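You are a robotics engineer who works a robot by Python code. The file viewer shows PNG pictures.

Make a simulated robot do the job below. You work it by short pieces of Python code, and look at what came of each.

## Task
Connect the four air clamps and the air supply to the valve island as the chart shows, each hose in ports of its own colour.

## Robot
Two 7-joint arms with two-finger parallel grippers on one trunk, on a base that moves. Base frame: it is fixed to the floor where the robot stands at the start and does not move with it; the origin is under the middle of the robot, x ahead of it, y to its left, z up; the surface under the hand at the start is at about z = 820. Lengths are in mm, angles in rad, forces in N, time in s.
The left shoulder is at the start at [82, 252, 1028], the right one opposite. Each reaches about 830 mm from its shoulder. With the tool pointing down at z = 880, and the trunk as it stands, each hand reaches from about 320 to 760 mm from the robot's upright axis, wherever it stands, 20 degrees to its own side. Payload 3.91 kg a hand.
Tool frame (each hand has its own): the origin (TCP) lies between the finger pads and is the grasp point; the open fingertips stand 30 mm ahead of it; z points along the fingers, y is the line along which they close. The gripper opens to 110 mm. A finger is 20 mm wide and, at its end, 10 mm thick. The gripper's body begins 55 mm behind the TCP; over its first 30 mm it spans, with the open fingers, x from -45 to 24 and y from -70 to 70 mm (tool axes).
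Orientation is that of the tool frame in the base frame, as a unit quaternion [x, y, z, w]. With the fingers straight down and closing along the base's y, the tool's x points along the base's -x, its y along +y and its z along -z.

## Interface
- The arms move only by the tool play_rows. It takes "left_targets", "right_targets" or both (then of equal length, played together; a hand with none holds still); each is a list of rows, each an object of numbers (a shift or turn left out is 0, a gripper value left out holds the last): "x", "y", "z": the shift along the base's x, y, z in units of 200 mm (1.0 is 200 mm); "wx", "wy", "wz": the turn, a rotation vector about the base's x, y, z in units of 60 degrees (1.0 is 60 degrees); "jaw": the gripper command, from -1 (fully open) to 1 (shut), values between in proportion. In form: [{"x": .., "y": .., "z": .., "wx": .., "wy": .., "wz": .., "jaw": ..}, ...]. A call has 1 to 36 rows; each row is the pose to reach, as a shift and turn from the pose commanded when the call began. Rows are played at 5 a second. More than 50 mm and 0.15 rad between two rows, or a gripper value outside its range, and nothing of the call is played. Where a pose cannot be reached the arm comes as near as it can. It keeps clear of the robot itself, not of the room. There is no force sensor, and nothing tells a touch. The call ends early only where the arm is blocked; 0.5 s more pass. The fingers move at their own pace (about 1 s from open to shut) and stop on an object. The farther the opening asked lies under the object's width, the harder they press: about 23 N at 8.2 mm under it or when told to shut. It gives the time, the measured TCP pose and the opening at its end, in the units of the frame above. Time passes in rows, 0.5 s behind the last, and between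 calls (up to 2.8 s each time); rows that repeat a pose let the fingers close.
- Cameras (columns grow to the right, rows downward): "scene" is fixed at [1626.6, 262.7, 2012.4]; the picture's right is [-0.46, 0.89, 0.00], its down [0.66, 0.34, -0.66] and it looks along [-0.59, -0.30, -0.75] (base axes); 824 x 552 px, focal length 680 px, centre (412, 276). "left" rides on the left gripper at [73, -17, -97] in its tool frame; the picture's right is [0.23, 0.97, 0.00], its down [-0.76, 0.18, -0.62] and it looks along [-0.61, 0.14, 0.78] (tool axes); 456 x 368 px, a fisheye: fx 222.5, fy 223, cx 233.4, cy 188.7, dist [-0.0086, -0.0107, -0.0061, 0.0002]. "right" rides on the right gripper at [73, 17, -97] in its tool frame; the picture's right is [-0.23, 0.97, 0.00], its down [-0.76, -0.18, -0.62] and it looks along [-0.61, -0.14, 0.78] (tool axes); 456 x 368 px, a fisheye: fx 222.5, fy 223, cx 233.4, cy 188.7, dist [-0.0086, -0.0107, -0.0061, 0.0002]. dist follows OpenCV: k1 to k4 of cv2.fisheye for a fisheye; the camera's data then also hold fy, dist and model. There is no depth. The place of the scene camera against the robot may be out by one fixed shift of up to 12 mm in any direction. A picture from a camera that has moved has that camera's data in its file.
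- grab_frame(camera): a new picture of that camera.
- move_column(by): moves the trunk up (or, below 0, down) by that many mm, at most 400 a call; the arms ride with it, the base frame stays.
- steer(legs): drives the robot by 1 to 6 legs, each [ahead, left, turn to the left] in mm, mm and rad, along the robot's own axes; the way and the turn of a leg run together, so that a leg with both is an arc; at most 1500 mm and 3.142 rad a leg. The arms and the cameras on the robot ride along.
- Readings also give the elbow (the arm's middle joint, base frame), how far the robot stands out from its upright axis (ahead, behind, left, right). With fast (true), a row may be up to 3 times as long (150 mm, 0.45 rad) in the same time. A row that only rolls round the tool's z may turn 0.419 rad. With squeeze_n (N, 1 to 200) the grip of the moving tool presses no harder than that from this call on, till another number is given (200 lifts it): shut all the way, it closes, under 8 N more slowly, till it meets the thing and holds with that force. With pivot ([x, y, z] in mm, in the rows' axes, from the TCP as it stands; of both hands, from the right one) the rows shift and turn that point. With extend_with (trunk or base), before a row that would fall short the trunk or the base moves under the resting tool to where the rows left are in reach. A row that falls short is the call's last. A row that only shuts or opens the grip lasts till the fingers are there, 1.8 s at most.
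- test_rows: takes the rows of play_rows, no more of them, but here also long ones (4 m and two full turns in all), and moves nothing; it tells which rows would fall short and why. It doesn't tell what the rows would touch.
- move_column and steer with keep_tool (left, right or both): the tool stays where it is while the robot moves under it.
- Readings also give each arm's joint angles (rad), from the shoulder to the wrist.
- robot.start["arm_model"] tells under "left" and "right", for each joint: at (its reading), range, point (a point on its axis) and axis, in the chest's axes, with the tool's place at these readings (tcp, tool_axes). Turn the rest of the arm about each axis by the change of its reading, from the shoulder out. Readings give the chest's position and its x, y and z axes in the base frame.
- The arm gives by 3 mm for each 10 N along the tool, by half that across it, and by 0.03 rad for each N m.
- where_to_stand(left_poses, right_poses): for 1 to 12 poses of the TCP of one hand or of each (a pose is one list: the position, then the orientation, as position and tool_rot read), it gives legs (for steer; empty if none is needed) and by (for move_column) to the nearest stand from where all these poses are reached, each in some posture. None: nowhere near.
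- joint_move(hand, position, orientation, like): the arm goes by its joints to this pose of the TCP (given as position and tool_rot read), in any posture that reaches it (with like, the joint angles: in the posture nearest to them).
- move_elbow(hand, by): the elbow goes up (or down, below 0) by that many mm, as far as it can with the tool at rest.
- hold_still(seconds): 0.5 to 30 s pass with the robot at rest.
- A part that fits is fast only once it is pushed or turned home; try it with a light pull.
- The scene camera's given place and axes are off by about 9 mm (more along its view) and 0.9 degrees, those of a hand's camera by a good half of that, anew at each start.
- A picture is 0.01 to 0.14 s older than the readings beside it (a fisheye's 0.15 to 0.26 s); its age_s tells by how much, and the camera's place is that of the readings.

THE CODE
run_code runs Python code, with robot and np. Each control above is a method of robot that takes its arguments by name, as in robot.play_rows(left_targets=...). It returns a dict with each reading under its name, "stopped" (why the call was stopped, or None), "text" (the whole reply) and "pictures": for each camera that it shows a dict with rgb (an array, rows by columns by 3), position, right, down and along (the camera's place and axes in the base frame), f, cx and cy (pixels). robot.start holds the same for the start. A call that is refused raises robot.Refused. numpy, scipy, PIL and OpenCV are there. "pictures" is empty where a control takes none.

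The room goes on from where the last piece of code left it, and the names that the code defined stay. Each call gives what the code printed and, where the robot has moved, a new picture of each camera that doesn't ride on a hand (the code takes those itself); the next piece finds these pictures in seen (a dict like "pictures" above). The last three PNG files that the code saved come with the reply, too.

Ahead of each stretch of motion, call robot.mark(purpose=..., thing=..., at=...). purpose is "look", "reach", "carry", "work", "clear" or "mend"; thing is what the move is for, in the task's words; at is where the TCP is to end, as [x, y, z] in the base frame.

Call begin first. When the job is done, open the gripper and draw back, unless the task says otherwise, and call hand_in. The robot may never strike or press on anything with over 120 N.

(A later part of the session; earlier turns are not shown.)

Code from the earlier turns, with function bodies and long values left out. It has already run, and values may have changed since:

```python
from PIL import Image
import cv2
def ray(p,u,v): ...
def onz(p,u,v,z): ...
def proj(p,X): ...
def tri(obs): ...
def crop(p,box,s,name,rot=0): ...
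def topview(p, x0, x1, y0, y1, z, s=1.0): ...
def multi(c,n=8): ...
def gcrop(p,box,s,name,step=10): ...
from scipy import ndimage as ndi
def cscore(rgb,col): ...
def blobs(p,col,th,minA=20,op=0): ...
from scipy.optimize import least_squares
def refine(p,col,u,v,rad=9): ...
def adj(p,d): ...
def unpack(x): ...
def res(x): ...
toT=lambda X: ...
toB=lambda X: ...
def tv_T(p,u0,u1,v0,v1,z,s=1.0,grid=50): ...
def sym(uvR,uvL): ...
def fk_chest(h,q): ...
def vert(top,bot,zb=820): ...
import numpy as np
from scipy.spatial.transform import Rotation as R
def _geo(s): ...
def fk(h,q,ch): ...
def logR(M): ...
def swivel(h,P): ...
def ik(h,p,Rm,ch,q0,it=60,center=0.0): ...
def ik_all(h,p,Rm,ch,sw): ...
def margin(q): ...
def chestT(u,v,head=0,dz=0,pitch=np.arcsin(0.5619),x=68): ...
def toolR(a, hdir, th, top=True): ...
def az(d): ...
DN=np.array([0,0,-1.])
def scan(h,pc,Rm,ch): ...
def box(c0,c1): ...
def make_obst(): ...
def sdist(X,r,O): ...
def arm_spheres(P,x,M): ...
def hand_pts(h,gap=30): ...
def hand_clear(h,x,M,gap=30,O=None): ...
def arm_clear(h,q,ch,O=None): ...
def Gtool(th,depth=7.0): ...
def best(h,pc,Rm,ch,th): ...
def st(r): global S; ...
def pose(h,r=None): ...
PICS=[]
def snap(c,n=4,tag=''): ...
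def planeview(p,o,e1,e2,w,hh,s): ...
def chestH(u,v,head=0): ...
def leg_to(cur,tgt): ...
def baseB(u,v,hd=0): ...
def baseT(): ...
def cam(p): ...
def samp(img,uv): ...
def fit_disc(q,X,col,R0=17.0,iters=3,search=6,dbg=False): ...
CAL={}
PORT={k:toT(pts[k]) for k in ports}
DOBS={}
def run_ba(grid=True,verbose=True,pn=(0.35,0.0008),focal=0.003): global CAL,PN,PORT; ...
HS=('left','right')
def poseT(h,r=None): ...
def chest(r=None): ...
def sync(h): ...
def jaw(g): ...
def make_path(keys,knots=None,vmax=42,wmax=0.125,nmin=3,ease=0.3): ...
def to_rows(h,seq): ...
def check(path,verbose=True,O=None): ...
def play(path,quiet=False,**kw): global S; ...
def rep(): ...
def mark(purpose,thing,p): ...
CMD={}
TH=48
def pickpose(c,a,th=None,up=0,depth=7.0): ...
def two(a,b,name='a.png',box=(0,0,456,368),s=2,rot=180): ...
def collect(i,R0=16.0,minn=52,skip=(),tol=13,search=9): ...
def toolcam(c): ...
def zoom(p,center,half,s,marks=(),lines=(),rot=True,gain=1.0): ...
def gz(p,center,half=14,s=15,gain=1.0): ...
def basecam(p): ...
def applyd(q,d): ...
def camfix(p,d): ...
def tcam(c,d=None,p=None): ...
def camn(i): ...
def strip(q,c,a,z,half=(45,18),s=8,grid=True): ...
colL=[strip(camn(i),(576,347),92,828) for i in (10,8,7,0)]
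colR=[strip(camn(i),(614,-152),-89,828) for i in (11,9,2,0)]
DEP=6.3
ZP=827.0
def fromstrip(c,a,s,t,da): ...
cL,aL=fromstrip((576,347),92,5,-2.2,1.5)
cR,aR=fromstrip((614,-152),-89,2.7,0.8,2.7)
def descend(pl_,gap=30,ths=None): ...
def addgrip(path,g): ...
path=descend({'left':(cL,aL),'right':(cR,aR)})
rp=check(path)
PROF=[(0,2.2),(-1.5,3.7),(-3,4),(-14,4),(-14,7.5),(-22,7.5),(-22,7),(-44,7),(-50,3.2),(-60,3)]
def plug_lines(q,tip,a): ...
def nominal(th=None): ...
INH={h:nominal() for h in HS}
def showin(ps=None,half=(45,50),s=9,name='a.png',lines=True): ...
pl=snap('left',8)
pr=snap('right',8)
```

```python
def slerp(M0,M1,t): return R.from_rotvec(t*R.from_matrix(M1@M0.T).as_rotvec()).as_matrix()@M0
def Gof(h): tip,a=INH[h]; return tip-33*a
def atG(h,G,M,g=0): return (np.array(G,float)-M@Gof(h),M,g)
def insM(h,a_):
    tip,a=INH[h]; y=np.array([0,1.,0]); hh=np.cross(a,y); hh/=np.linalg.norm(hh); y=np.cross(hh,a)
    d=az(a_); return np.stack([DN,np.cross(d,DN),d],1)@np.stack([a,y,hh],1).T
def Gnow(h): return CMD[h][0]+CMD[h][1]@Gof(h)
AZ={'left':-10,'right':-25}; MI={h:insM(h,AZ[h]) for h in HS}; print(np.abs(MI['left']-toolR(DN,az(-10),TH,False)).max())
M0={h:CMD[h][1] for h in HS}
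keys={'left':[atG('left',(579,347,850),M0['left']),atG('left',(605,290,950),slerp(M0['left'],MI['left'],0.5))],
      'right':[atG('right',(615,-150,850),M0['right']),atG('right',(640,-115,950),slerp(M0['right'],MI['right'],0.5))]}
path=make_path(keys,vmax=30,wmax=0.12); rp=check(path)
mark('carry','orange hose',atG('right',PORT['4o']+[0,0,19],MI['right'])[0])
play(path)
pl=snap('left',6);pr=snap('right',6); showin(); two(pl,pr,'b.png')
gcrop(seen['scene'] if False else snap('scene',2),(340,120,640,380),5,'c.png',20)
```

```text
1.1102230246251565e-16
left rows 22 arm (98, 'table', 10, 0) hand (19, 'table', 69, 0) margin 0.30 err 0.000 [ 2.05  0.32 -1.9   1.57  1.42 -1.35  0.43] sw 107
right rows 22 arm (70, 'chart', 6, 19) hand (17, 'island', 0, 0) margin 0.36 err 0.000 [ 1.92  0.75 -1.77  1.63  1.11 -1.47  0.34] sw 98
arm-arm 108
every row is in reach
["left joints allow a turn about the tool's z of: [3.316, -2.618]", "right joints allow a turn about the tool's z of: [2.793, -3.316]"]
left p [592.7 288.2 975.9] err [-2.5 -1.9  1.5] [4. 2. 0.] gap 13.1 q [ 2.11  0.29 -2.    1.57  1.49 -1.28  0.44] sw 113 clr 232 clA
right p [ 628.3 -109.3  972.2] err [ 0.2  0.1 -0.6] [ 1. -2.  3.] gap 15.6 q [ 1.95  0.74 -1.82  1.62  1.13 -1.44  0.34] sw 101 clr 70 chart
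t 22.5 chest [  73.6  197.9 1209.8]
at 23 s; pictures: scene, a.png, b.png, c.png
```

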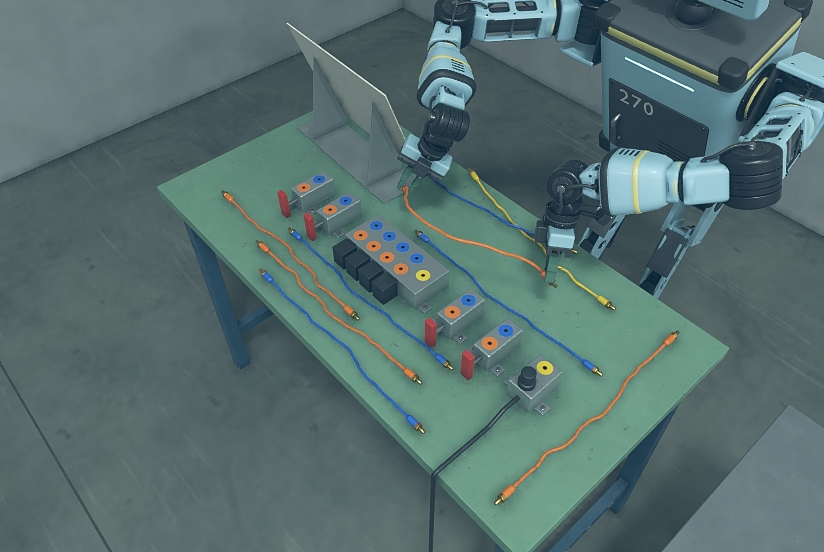

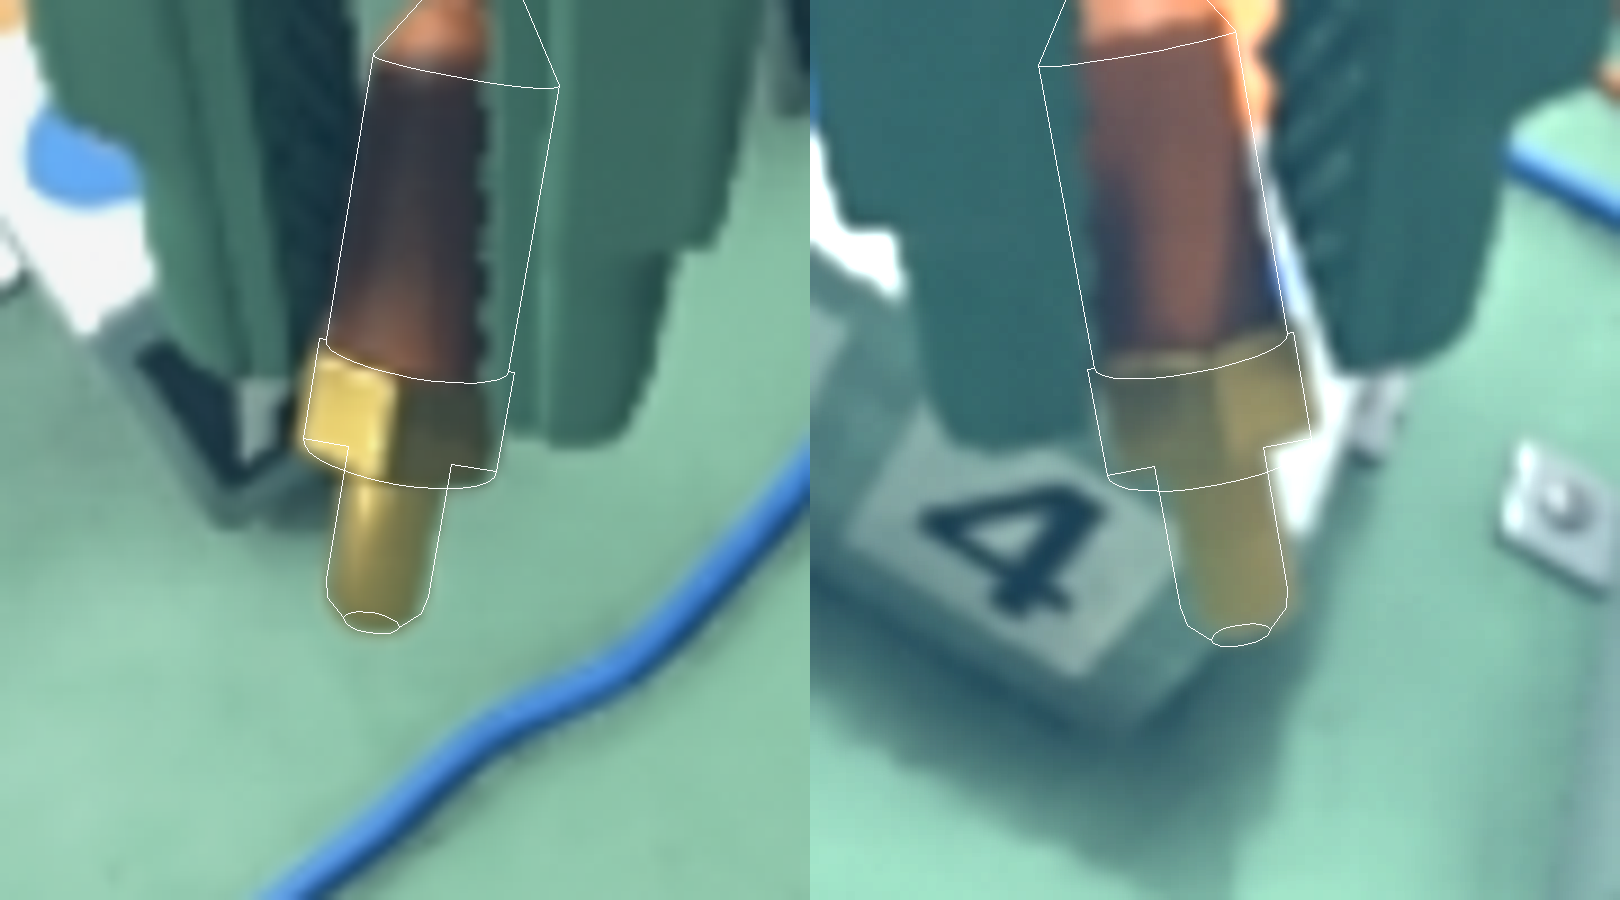

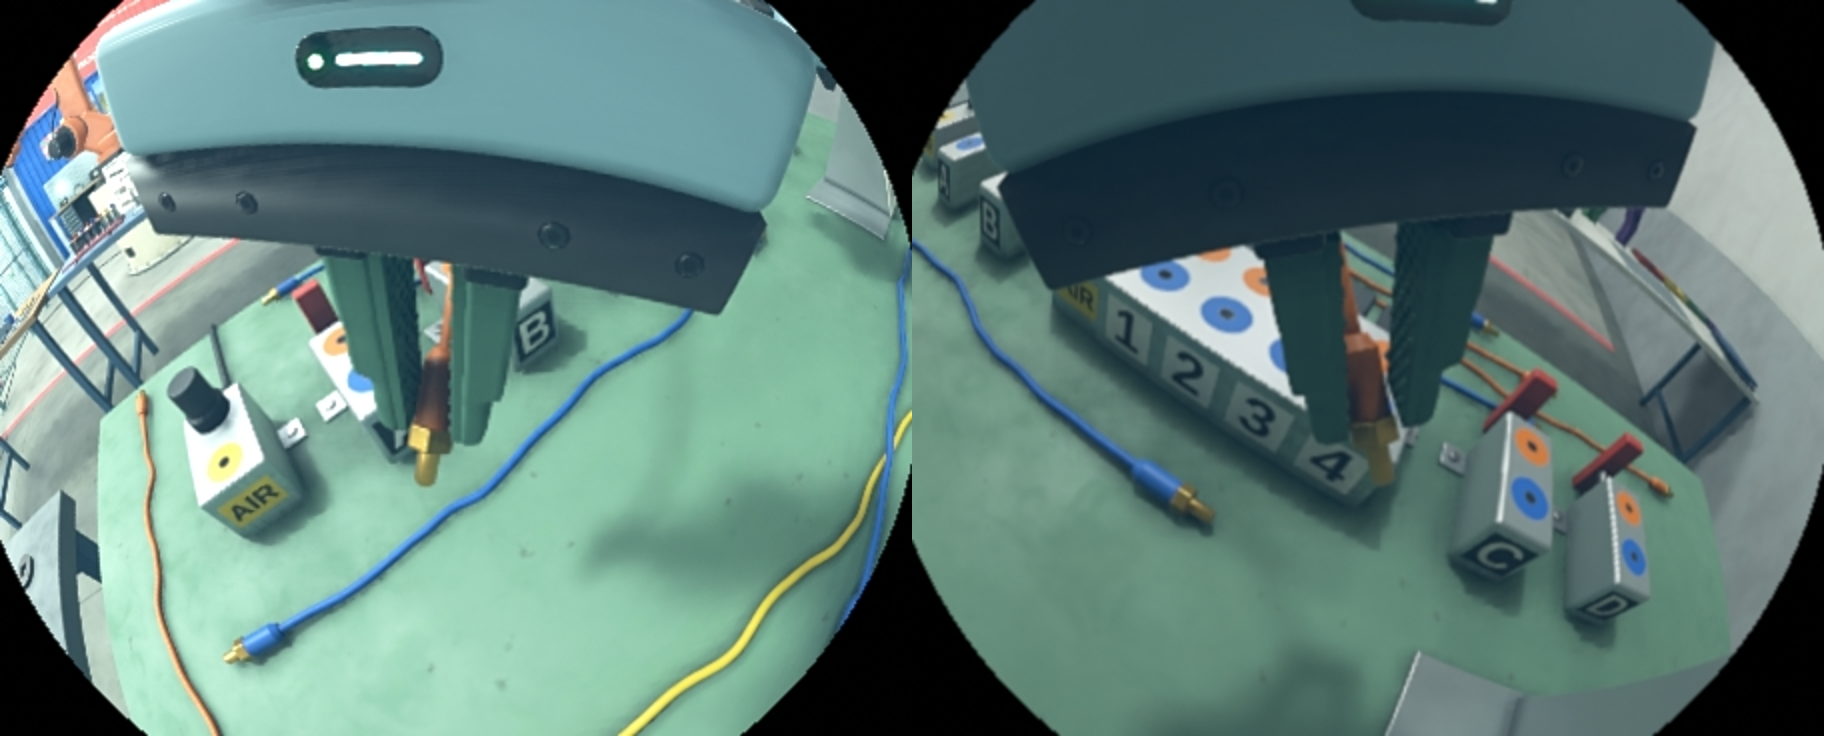

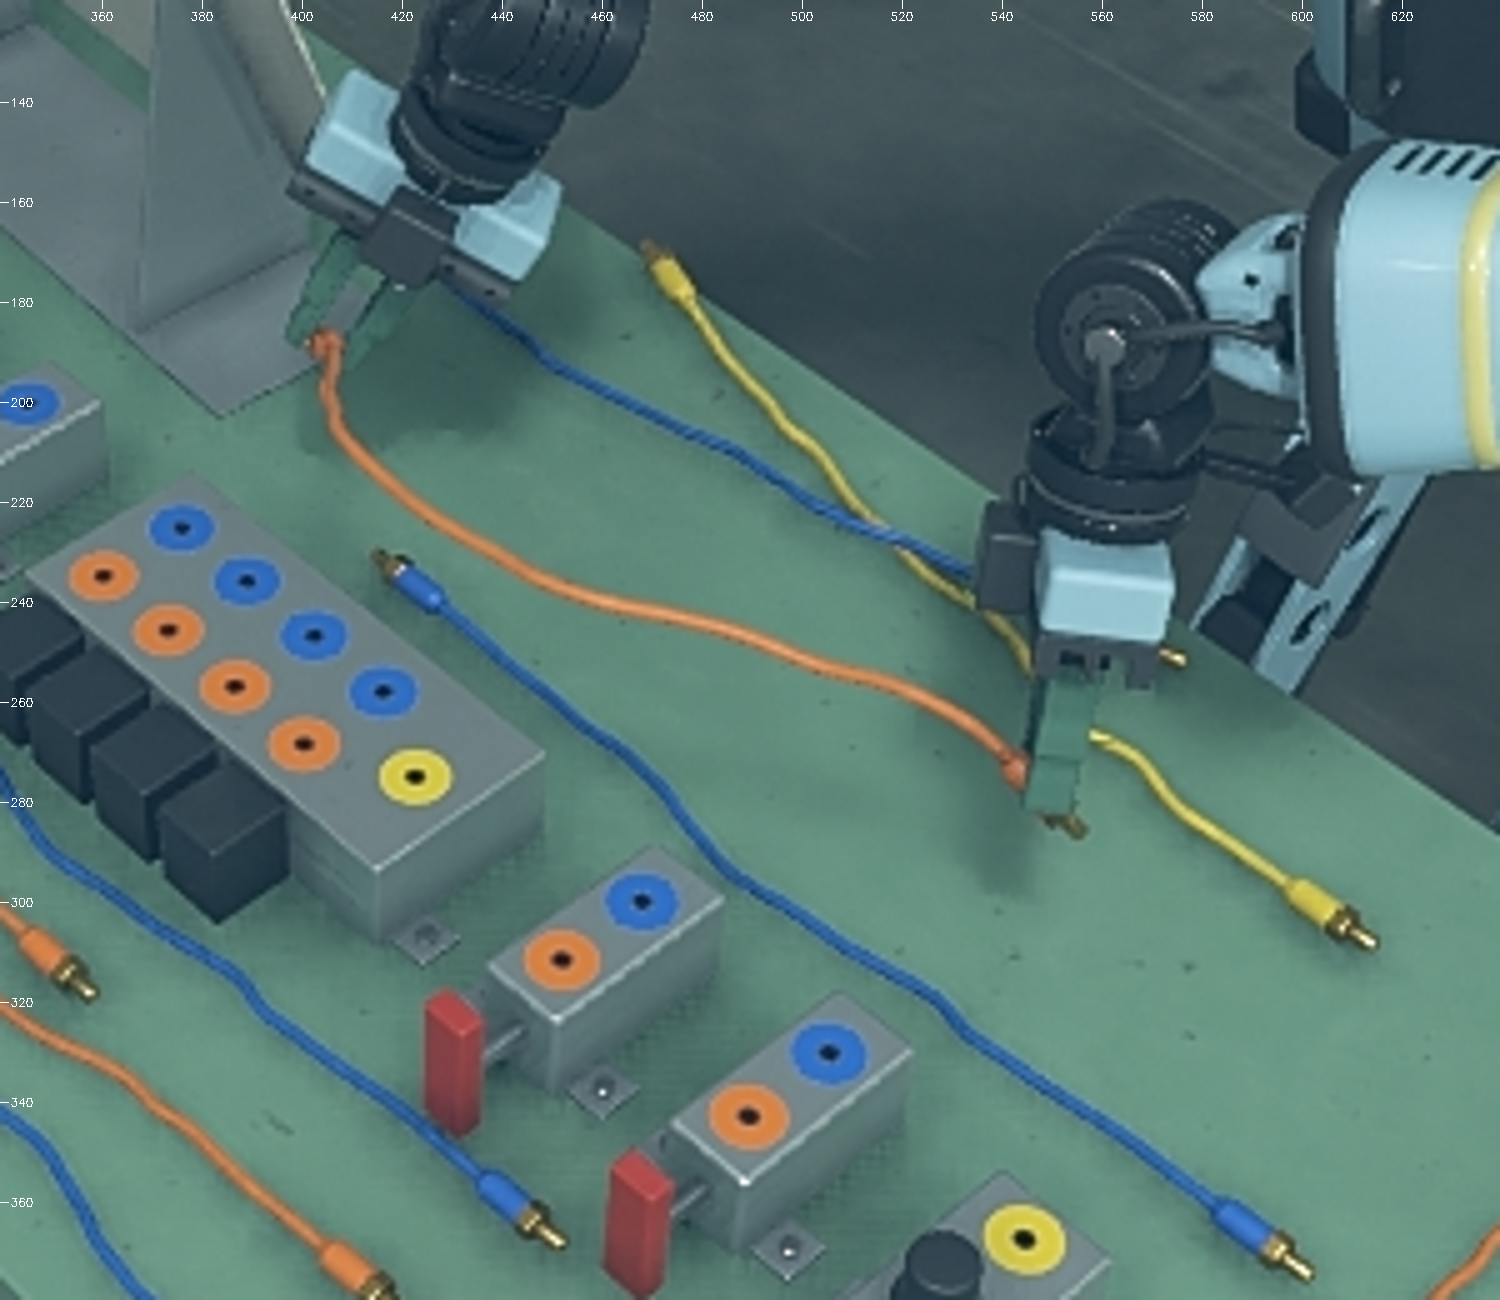

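```python
TARG={'left':'Bo','right':'4o'}
def over(h,gapz,d=(0,0),g=0): return atG(h,PORT[TARG[h]]+[d[0],d[1],33+gapz],MI[h],g)
keys={'left':[atG('left',(715,215,990),slerp(M0['left'],MI['left'],0.88)),over('left',45),over('left',12)],
      'right':[atG('right',(722,-118,990),slerp(M0['right'],MI['right'],0.88)),over('right',45),over('right',12)]}
path=make_path(keys,vmax=28,wmax=0.12); rp=check(path)
if rp['right'][0][0]>25:
    play(path)
    pl=snap('left',6);pr=snap('right',6); showin(); two(pl,pr,'b.png')
    ps=snap('scene',3); gcrop(ps,(300,150,560,380),6,'c.png',20)
```

```text
left rows 18 arm (120, 'clB', 10, 17) hand (43, 'clB', 70, 17) margin 0.46 err 0.000 [ 1.78  0.06 -1.86  1.04  0.77 -0.81  1.29] sw 102
right rows 18 arm (36, 'chart', 6, 17) hand (43, 'island', 70, 17) margin 0.56 err 0.000 [ 1.68  0.62 -1.64  1.29  0.58 -1.08  1.46] sw 93
arm-arm 139
every row is in reach
["left joints allow a turn about the tool's z of: [4.712, -2.618]", "right joints allow a turn about the tool's z of: [2.793, -4.887]"]
left p [747.5 186.  932.5] err [ 0.4 -1.3  0.1] [-4.  0. -0.] gap 13.1 q [ 1.82  0.04 -1.93  1.04  0.8  -0.78  1.33] sw 106 clr 119 clB
right p [ 749.  -118.5  933. ] err [ 0.9 -0.3  0.6] [-3. -2.  0.] gap 15.6 q [ 1.7   0.62 -1.67  1.3   0.59 -1.07  1.47] sw 95 clr 36 chart
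t 26.8 chest [  73.8  198.1 1209.5]
at 27 s; pictures: scene, a.png, b.png, c.png
```

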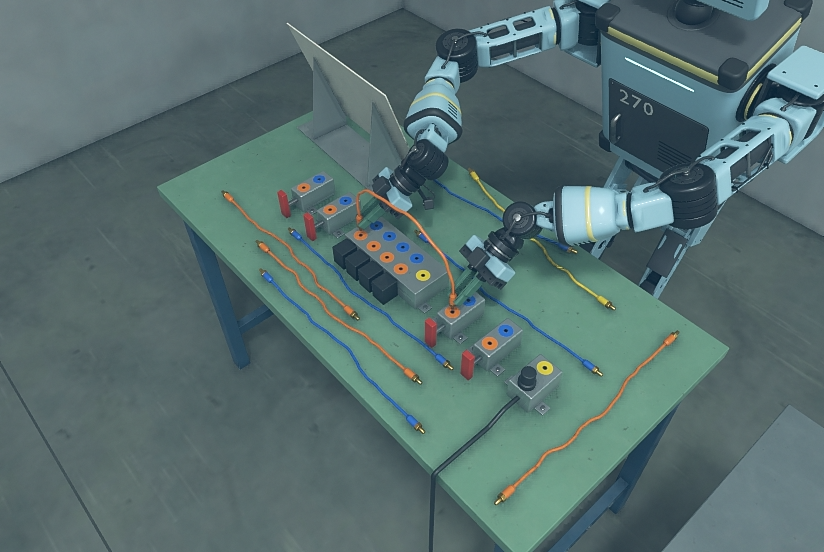

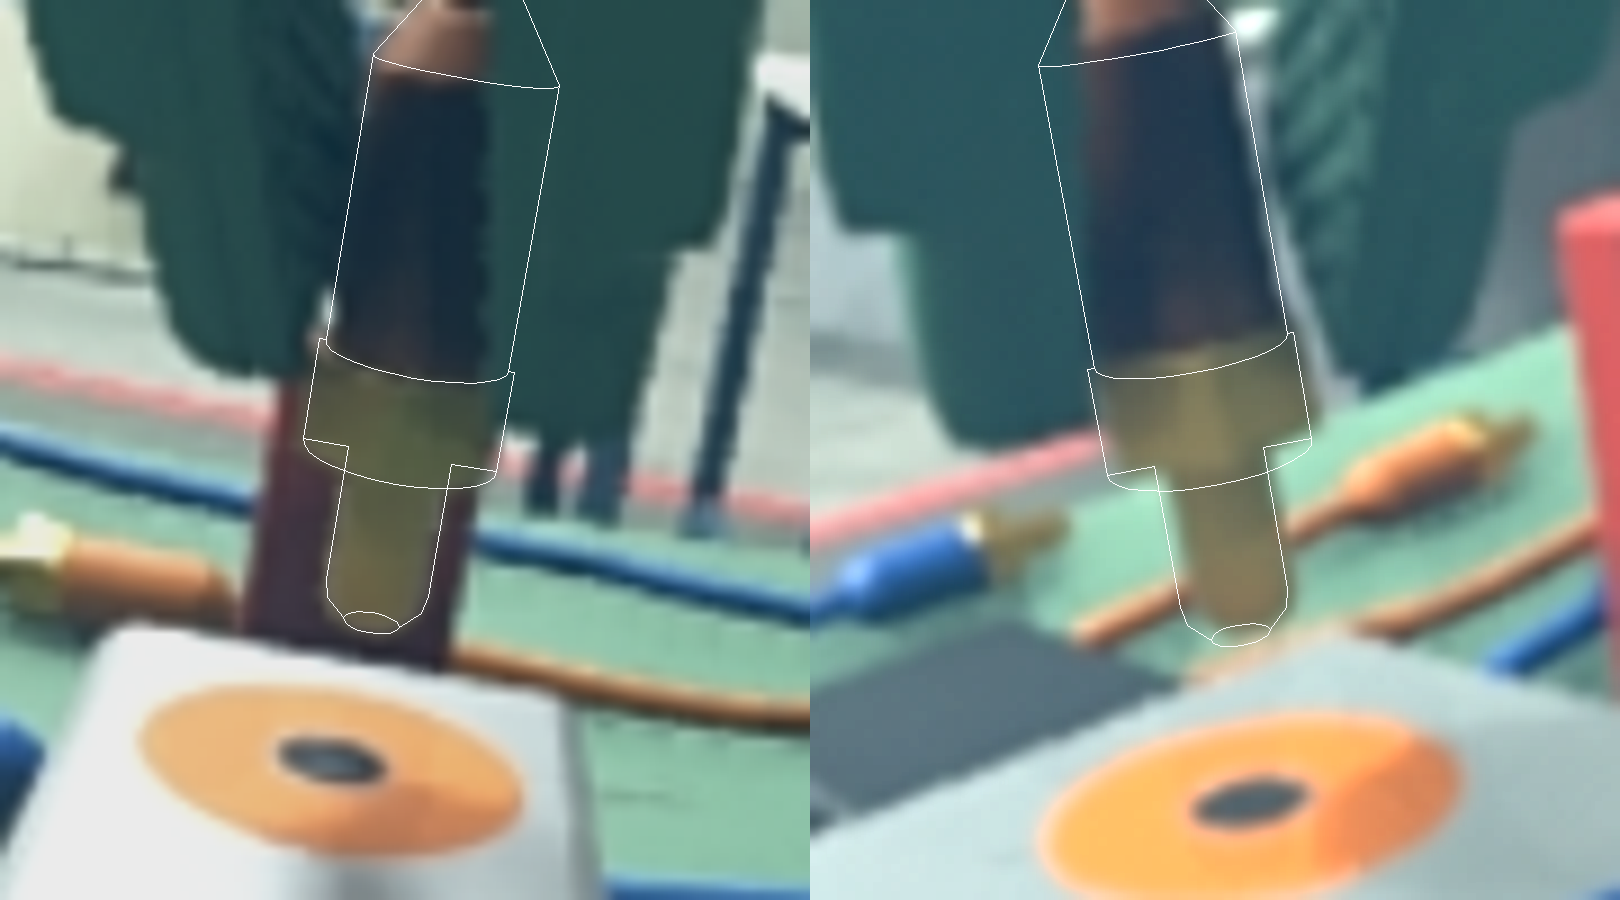

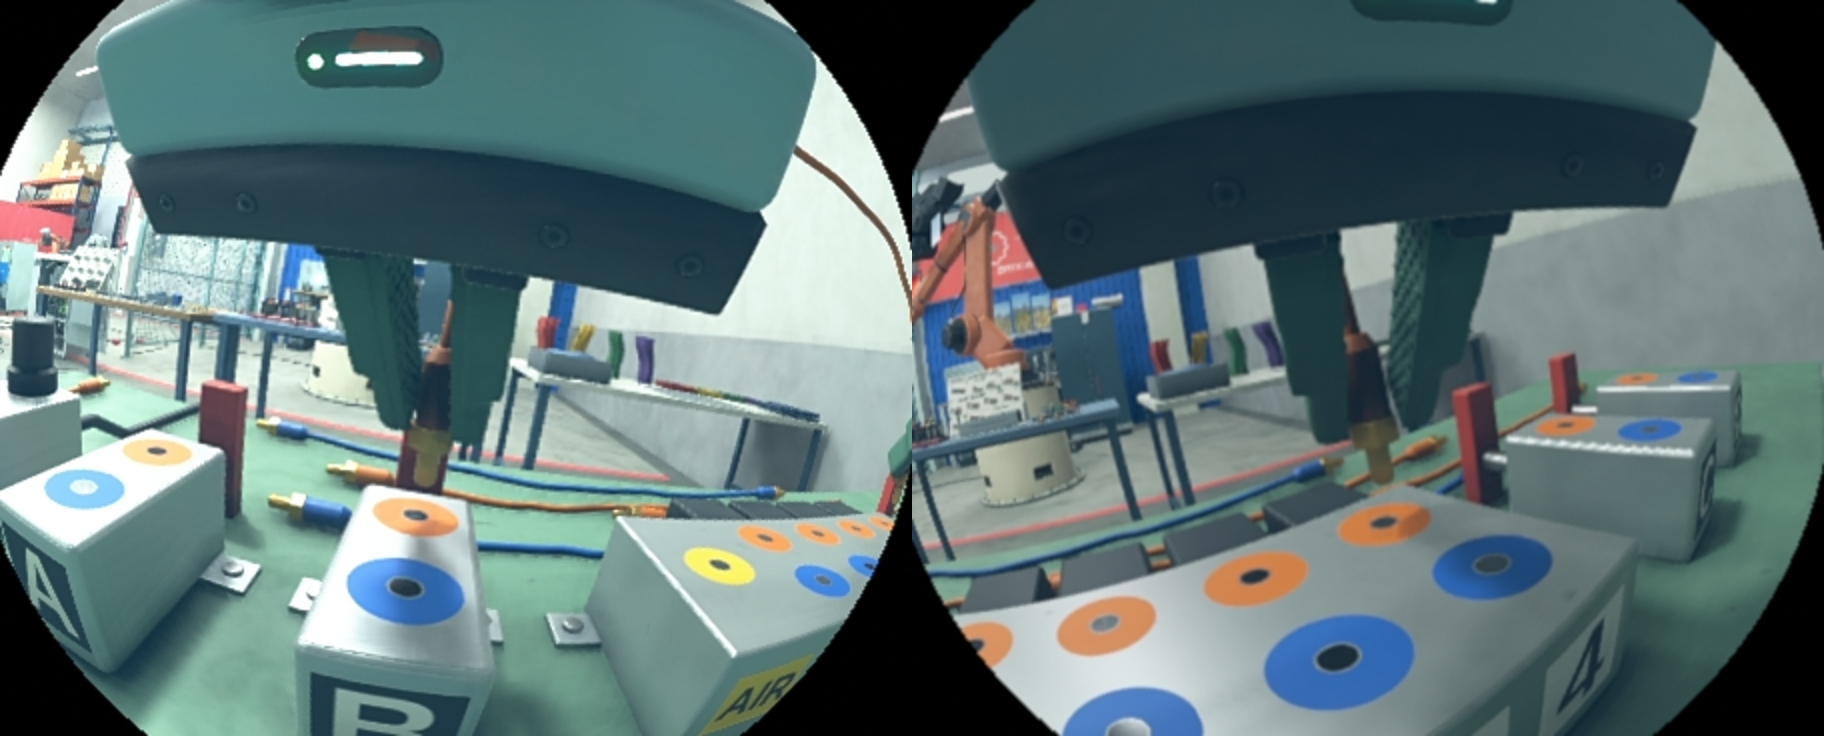

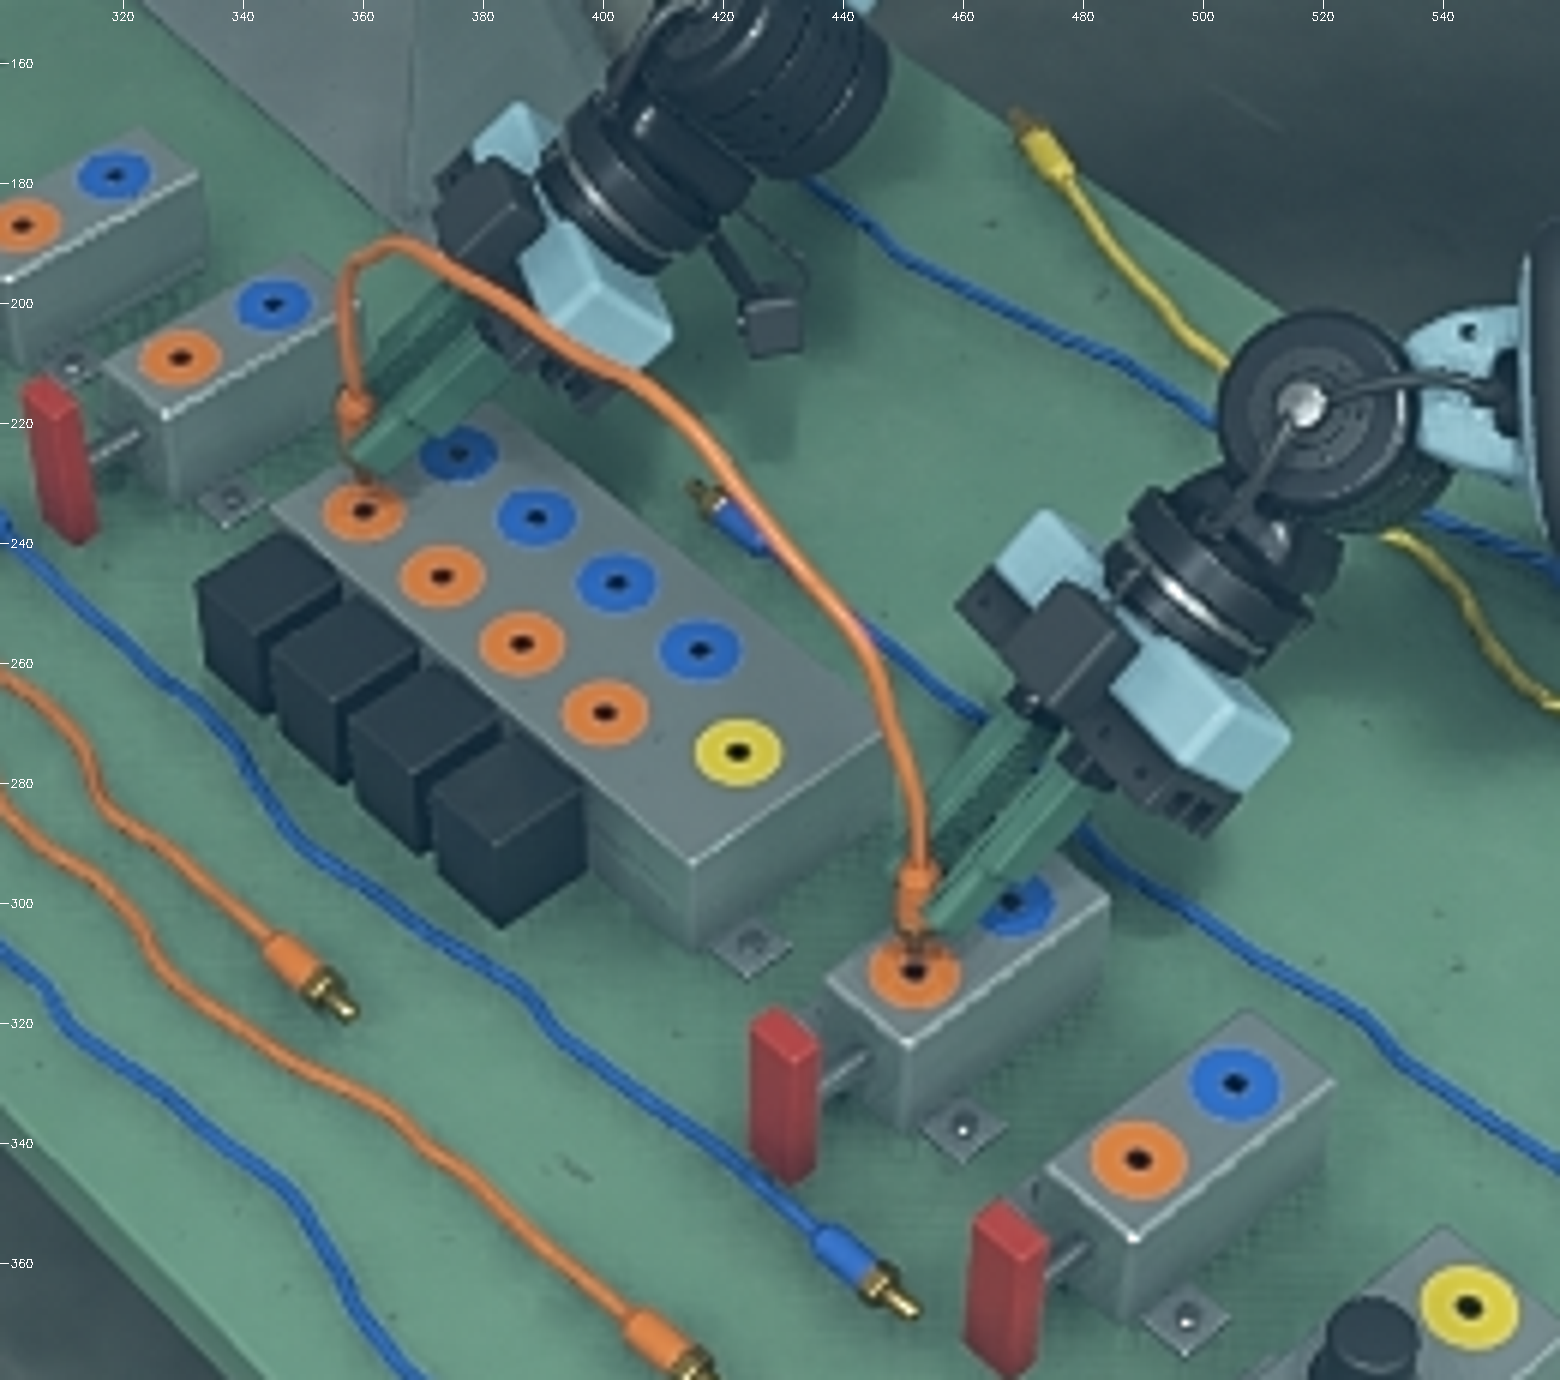

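```python
n0=len(PICS)
for i in range(12,n0):
    if PICS[i]['cam']!='scene' and i>=16: print(i,PICS[i]['cam'],collect(i,tol=5,search=6))
run_ba(pn=(0.6,0.0015))
def edge_find(q,uv,nrm,rng=3.0):
    img=cv2.GaussianBlur(q['rgb'].astype(np.float32),(0,0),0.5); ts=np.arange(-rng-1,rng+1.01,0.1)
    L=uv[:,None]+ts[None,:,None]*nrm[:,None]
    v=np.stack([ndi.map_coordinates(img[...,c],[L[...,1],L[...,0]],order=3,mode='nearest') for c in range(3)],-1)
    v=v/(v.mean(-1,keepdims=True)+25)*0.7+v/255*0.5
    g=np.linalg.norm(v[:,10:]-v[:,:-10],axis=-1); tt=ts[5:-5]; g2=g*np.exp(-(tt/rng)**2/2)
    j=g2.argmax(1); out=[]
    for i,jj in enumerate(j):
        a,b=max(jj-8,0),min(jj+9,len(tt)); w=np.maximum(g[i,a:b]-0.6*g[i,jj],0); out.append((w@tt[a:b])/w.sum())
    return np.array(out),g[np.arange(len(j)),j]
def outline(q,tip,a,rn=3.75):
    a=a/np.linalg.norm(a); w=tip-8*a-q['position']; w/=np.linalg.norm(w); n=np.cross(a,w); n/=np.linalg.norm(n); m=np.cross(a,n); m=m if m@w>0 else -m
    X=[];N=[];kind=[]
    for s_ in np.arange(-11.5,-3.4,1.0):
        for sg in (-1,1): X.append(tip+s_*a+sg*rn*n); N.append(sg*n); kind.append(0)
    ap=a-w*(a@w); ap/=np.linalg.norm(ap); mm=m*np.sign(m@ap)
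    for t_ in (-1.2,-0.6,0,0.6,1.2): X.append(tip+t_*n+mm*np.sqrt(2.2**2-t_**2)); N.append(ap); kind.append(1)
    for s_ in np.arange(-20,-15.4,1.5):
        for sg in (-1,1): X.append(tip+s_*a+sg*7.6*n); N.append(sg*n); kind.append(2)
    X=np.array(X);N=np.array(N); uv=proj(q,X); d=proj(q,X+0.1*N)-uv; sc=np.linalg.norm(d,axis=1)/0.1
    return uv,d/np.linalg.norm(d,axis=1)[:,None],sc,np.array(kind),N@n,N@ap,n,(X-tip)@a
def fit_in(p,tip,a,verbose=True):
    q=tcam(p['cam'],p=p); tip=tip.copy()
    for rng in (3.5,2.0,1.5):
        uv,nr,sc,kind,sn,sa,n,ss=outline(q,tip,a); o,g=edge_find(q,uv,nr,rng); o=o/sc
        k0=kind==0; dl=np.median(o[k0&(sn>0)]); dr=np.median(o[k0&(sn<0)]); lat=(dl-dr)/2; axl=np.median(o[kind==1])
        y=np.array([0,1.,0]); tip=tip+y*lat/(y@n)+a*axl
    hx=(np.median(o[(kind==2)&(sn>0)]),np.median(o[(kind==2)&(sn<0)]))
    if verbose: print(p['cam'],'tip',tip.round(2),'dia %.2f'%(7.5+dl+dr),'hex',np.round(hx,2),'sd',np.std(o[k0&(sn>0)]).round(2),np.std(o[k0&(sn<0)]).round(2),np.std(o[kind==1]).round(2))
    return tip
print(nominal())
for i in range(12,n0):
    if PICS[i]['cam']!='scene': fit_in(PICS[i],*nominal())
```

```text
16 left ['Sy']
17 right ['Db', 'Cb', '2b', '1b', 'Do', 'Co']
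19 left ['1b', 'Bb', 'Ab', 'Bo', 'Ao', 'Iy']
20 right ['Cb', '4b', '3b', '4o', '3o', '2o']
finger [-0.46  0.53 -0.34] cost 35.8 404
scene [-9.4  -4.58  6.23] [-0.0017 -0.0086 -0.0002  0.0015] sd [5.16 4.83 4.58] [0.0031 0.0033 0.0022 0.0029]
left [-4.35 -0.16 -3.82] [ 0.0093  0.0117 -0.0013 -0.0018] sd [0.3  0.43 0.73] [0.0015 0.0014 0.0011 0.0014]
right [ 3.45 -4.43  4.68] [-0.0034  0.0023  0.0061  0.0015] sd [0.22 0.39 0.62] [0.0011 0.001  0.001  0.0011]
{'Db': [720.8, -356.1], 'Cb': [721.1, -246.5], '4b': [721.4, -127.5], '3b': [721.5, -79.5], '2b': [721.7, -31.5], '1b': [721.8, 16.5], 'Bb': [722.2, 183.4], 'Ab': [722.5, 293.6], 'Do': [768.8, -356.2], 'Co': [769.1, -246.6], '4o': [769.4, -127.6], '3o': [769.5, -79.6], '2o': [769.7, -31.6], '1o': [769.8, 16.4], 'Bo': [770.2, 183.3], 'Ao': [770.5, 293.4], 'Iy': [746.0, 64.5], 'Sy': [732.8, 408.9]} z 873.65 sd [0.54 0.59 0.55]
0s:18/0.03 1l:8/0.04/0.3,1.2 2r:11/0.04/0.6,1.5 5r:12/0.06/0.6,1.9 6l:10/0.04/0.3,1.2 7r:13/0.04/0.1,1.3 8l:8/0.03/0.2,1.0 9r:14/0.05/0.6,2.3 10l:1/0.04/0.9,1.2 11r:6/0.03/0.7,0.9 16l:1/0.01/0.2,0.4 17r:6/0.05/0.8,0.9 19l:6/0.09/1.2,1.3 20r:6/0.05/0.2,0.6
(array([19.23138037,  0.        , 47.84256691]), array([0.74314483, 0.        , 0.66913061]))
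left tip [19.12 -0.82 47.75] dia 6.38 hex [-0.98  0.54] sd 0.13 0.08 0.17
right tip [18.32 -0.44 47.02] dia 7.79 hex [ 0.31 -0.18] sd 0.03 0.07 0.05
left tip [19.17 -0.83 47.78] dia 6.35 hex [-0.99  0.54] sd 0.13 0.08 0.15
right tip [18.32 -0.44 47.02] dia 7.79 hex [ 0.31 -0.17] sd 0.05 0.06 0.08
left tip [19.14  0.12 47.76] dia 7.69 hex [-0.36  0.37] sd 0.09 0.15 0.02
right tip [18.79 -0.71 47.45] dia 7.50 hex [-0.15 -0.35] sd 0.14 0.09 0.07
left tip [21.09 -0.07 49.52] dia 8.18 hex [0.08 1.08] sd 0.9 0.08 0.11
right tip [18.57 -0.7  47.25] dia 7.54 hex [-0.12  0.16] sd 0.13 0.26 0.08
at 27 s; pictures: none, as the robot has not moved
```

```python
INH['left']=(np.array([19.15,0.05,47.76]),nominal()[1]); INH['right']=(np.array([18.6,-0.6,47.25]),nominal()[1])
def pnp(i,port=None,verbose=True):
    """camera of picture i refined on the discs it sees"""
    p=PICS[i]; ob=DOBS[i]; kk=list(ob); uv=np.array([ob[k][0] for k in kk]); w=np.array([ob[k][1]*(0.5 if k==port else 1) for k in kk]); X=np.array([PORT[k] for k in kk]); q0=cam(p)
    if not kk: return q0
    f=least_squares(lambda d:np.r_[((np.atleast_2d(proj(applyd(q0,d),X))-uv)/w[:,None]).ravel(),d/[.8,.8,.8,.003,.003,.003]],np.zeros(6),x_scale=[1,1,1,.003,.003,.003],loss='soft_l1')
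    if verbose: print(' pnp',kk,f.x[:3].round(2),(1000*f.x[3:]).round(1),'res %.2f'%np.sqrt(np.mean((proj(applyd(q0,f.x),X)-uv)**2)))
    return applyd(q0,f.x)
def tool_from_cam(q,h):
    t=tcam(h); At=np.stack([t['right'],t['down'],t['along']],1); Aw=np.stack([q['right'],q['down'],q['along']],1); M=Aw@At.T
    return q['position']-M@t['position'],M
def tipoff(i):
    h=PICS[i]['cam']; q=pnp(i,TARG[h]); x,M=tool_from_cam(q,h); tip=x+M@INH[h][0]; d=tip-PORT[TARG[h]]
    print(h,TARG[h],'tip-port',d.round(2),'axis',(M@INH[h][1]).round(3),'tcp-cmd',(x-CMD[h][0]).round(2)); return d
dL=tipoff(19); dR=tipoff(20)
collect(21); qs=pnp(21)
ims=[]
for h,d in (('left',dL),('right',dR)):
    tip=PORT[TARG[h]]+d
    ims.append(zoom(ps,proj(qs,tip+[0,0,15]),(14,18),26,marks=[proj(qs,tip),proj(qs,tip+[0,0,50]),proj(qs,PORT[TARG[h]])],rot=False))
    ims.append(zoom(ps,proj(qs,tip+[0,0,15]),(1,18),26,rot=False))
Image.fromarray(np.hstack(ims)).save('a.png')
```

```text
pnp ['1b', 'Bb', 'Ab', 'Bo', 'Ao', 'Iy'] [ 0.3   0.49 -1.05] [-1.8 -0.8 -1.5] res 0.11
left Bo tip-port [-1.4  -0.77 13.67] axis [ 0.002 -0.005 -1.   ] tcp-cmd [-0.66 -0.56  1.02]
 pnp ['Cb', '4b', '3b', '4o', '3o', '2o'] [-0.06  0.17  0.02] [-1.1 -0.4  0. ] res 0.05
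right 4o tip-port [-0.94 -1.75 14.61] axis [ 0.004 -0.003 -1.   ] tcp-cmd [-0.01 -0.85  1.15]
 pnp ['Db', 'Cb', '4b', '3b', '2b', '1b', 'Ab', 'Do', 'Co', '4o', '3o', '2o', '1o', 'Bo', 'Ao', 'Iy', 'Sy'] [ 0.01  0.01 -0.05] [0. 0. 0.] res 0.05
at 27 s; pictures: a.png
```

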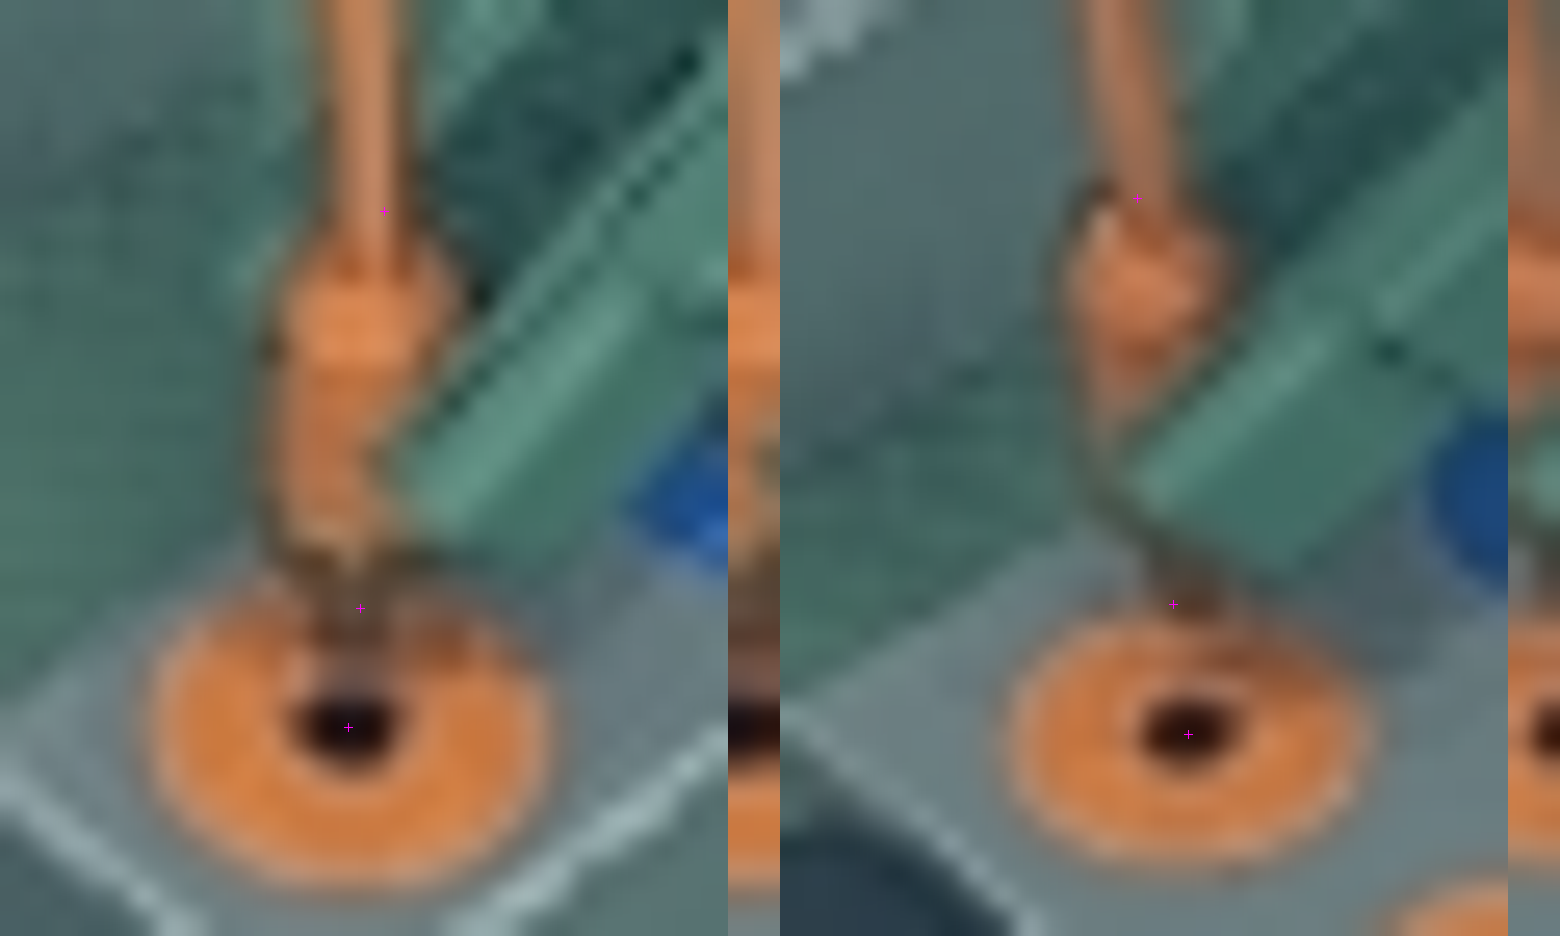

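```python
def slide(h,dh):
    tip,a=INH[h]; c=tcam(h)['position']; r_=(tip-c)/np.linalg.norm(tip-c); hh=np.cross(a,[0,1.,0]); hh/=np.linalg.norm(hh)
    INH[h]=(tip+r_*dh/(r_@hh),a)
slide('left',0.9); slide('right',-1.1)
dL=tipoff(19); dR=tipoff(20)
def shift(ds,n=None,vmax=12,g=None,**kw):
    keys={}
    for h,d in ds.items():
        d=np.atleast_2d(np.array(d,float)); keys[h]=[(CMD[h][0]+x,CMD[h][1],g if not isinstance(g,dict) else g[h]) for x in d]
    return make_path(keys,vmax=vmax,nmin=n or 2,**kw)
path=shift({'left':-dL+[0,0,2.5],'right':-dR+[0,0,2.5]},n=3); play(path)
def look(n=5,scene=True):
    global pl,pr,ps,iL,iR
    pl=snap('left',n); iL=len(PICS)-1; pr=snap('right',n); iR=len(PICS)-1
    if scene: ps=snap('scene',2)
look(); collect(iL,tol=4,search=5,minn=45); collect(iR,tol=4,search=5,minn=45)
dL=tipoff(iL); dR=tipoff(iR); showin()
def sceneports(name='b.png',hs=HS):
    ims=[zoom(ps,proj(qs,PORT[TARG[h]]+[0,0,20]),(16,20),20,marks=[proj(qs,PORT[TARG[h]]+[0,0,z]) for z in (0,36)],rot=False) for h in hs]
    Image.fromarray(np.hstack(ims)).save(name)
sceneports()
```

```text
pnp ['1b', 'Bb', 'Ab', 'Bo', 'Ao', 'Iy'] [ 0.3   0.49 -1.05] [-1.8 -0.8 -1.5] res 0.11
left Bo tip-port [-0.49 -0.79 13.32] axis [ 0.002 -0.005 -1.   ] tcp-cmd [-0.66 -0.56  1.02]
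 pnp ['Cb', '4b', '3b', '4o', '3o', '2o'] [-0.06  0.17  0.02] [-1.1 -0.4  0. ] res 0.05
right 4o tip-port [-1.86 -1.14 15.02] axis [ 0.004 -0.003 -1.   ] tcp-cmd [-0.01 -0.85  1.15]
["left joints allow a turn about the tool's z of: [4.712, -2.618]", "right joints allow a turn about the tool's z of: [2.793, -4.887]"]
left p [746.  188.3 922.3] err [-1.6  0.3  0.7] [-3. -1.  3.] gap 13.1 q [ 1.82  0.04 -1.97  1.03  0.8  -0.75  1.36] sw 108 clr 111 clB
right p [ 750.2 -115.9  919.2] err [ 0.3  1.2 -0.7] [-2. -2.  1.] gap 15.6 q [ 1.69  0.6  -1.71  1.26  0.59 -1.04  1.5 ] sw 97 clr 37 chart
t 27.9 chest [  73.7  198.1 1209.5]
 pnp ['Bb'] [-0.45 -1.75 -0.34] [ 1.5 -0.6 -0.3] res 0.01
left Bo tip-port [-1.14 -0.14  0.26] axis [-0.002 -0.004 -1.   ] tcp-cmd [-1.63 -0.78 -1.13]
 pnp ['4b', '3b', '2b', '3o', '2o'] [-0.48  0.15  0.76] [-2.5  1.1 -0.1] res 0.09
right 4o tip-port [0.52 1.09 0.2 ] axis [ 0.004 -0.003 -1.   ] tcp-cmd [ 0.52  0.2  -1.14]
at 28 s; pictures: scene, a.png, b.png
```

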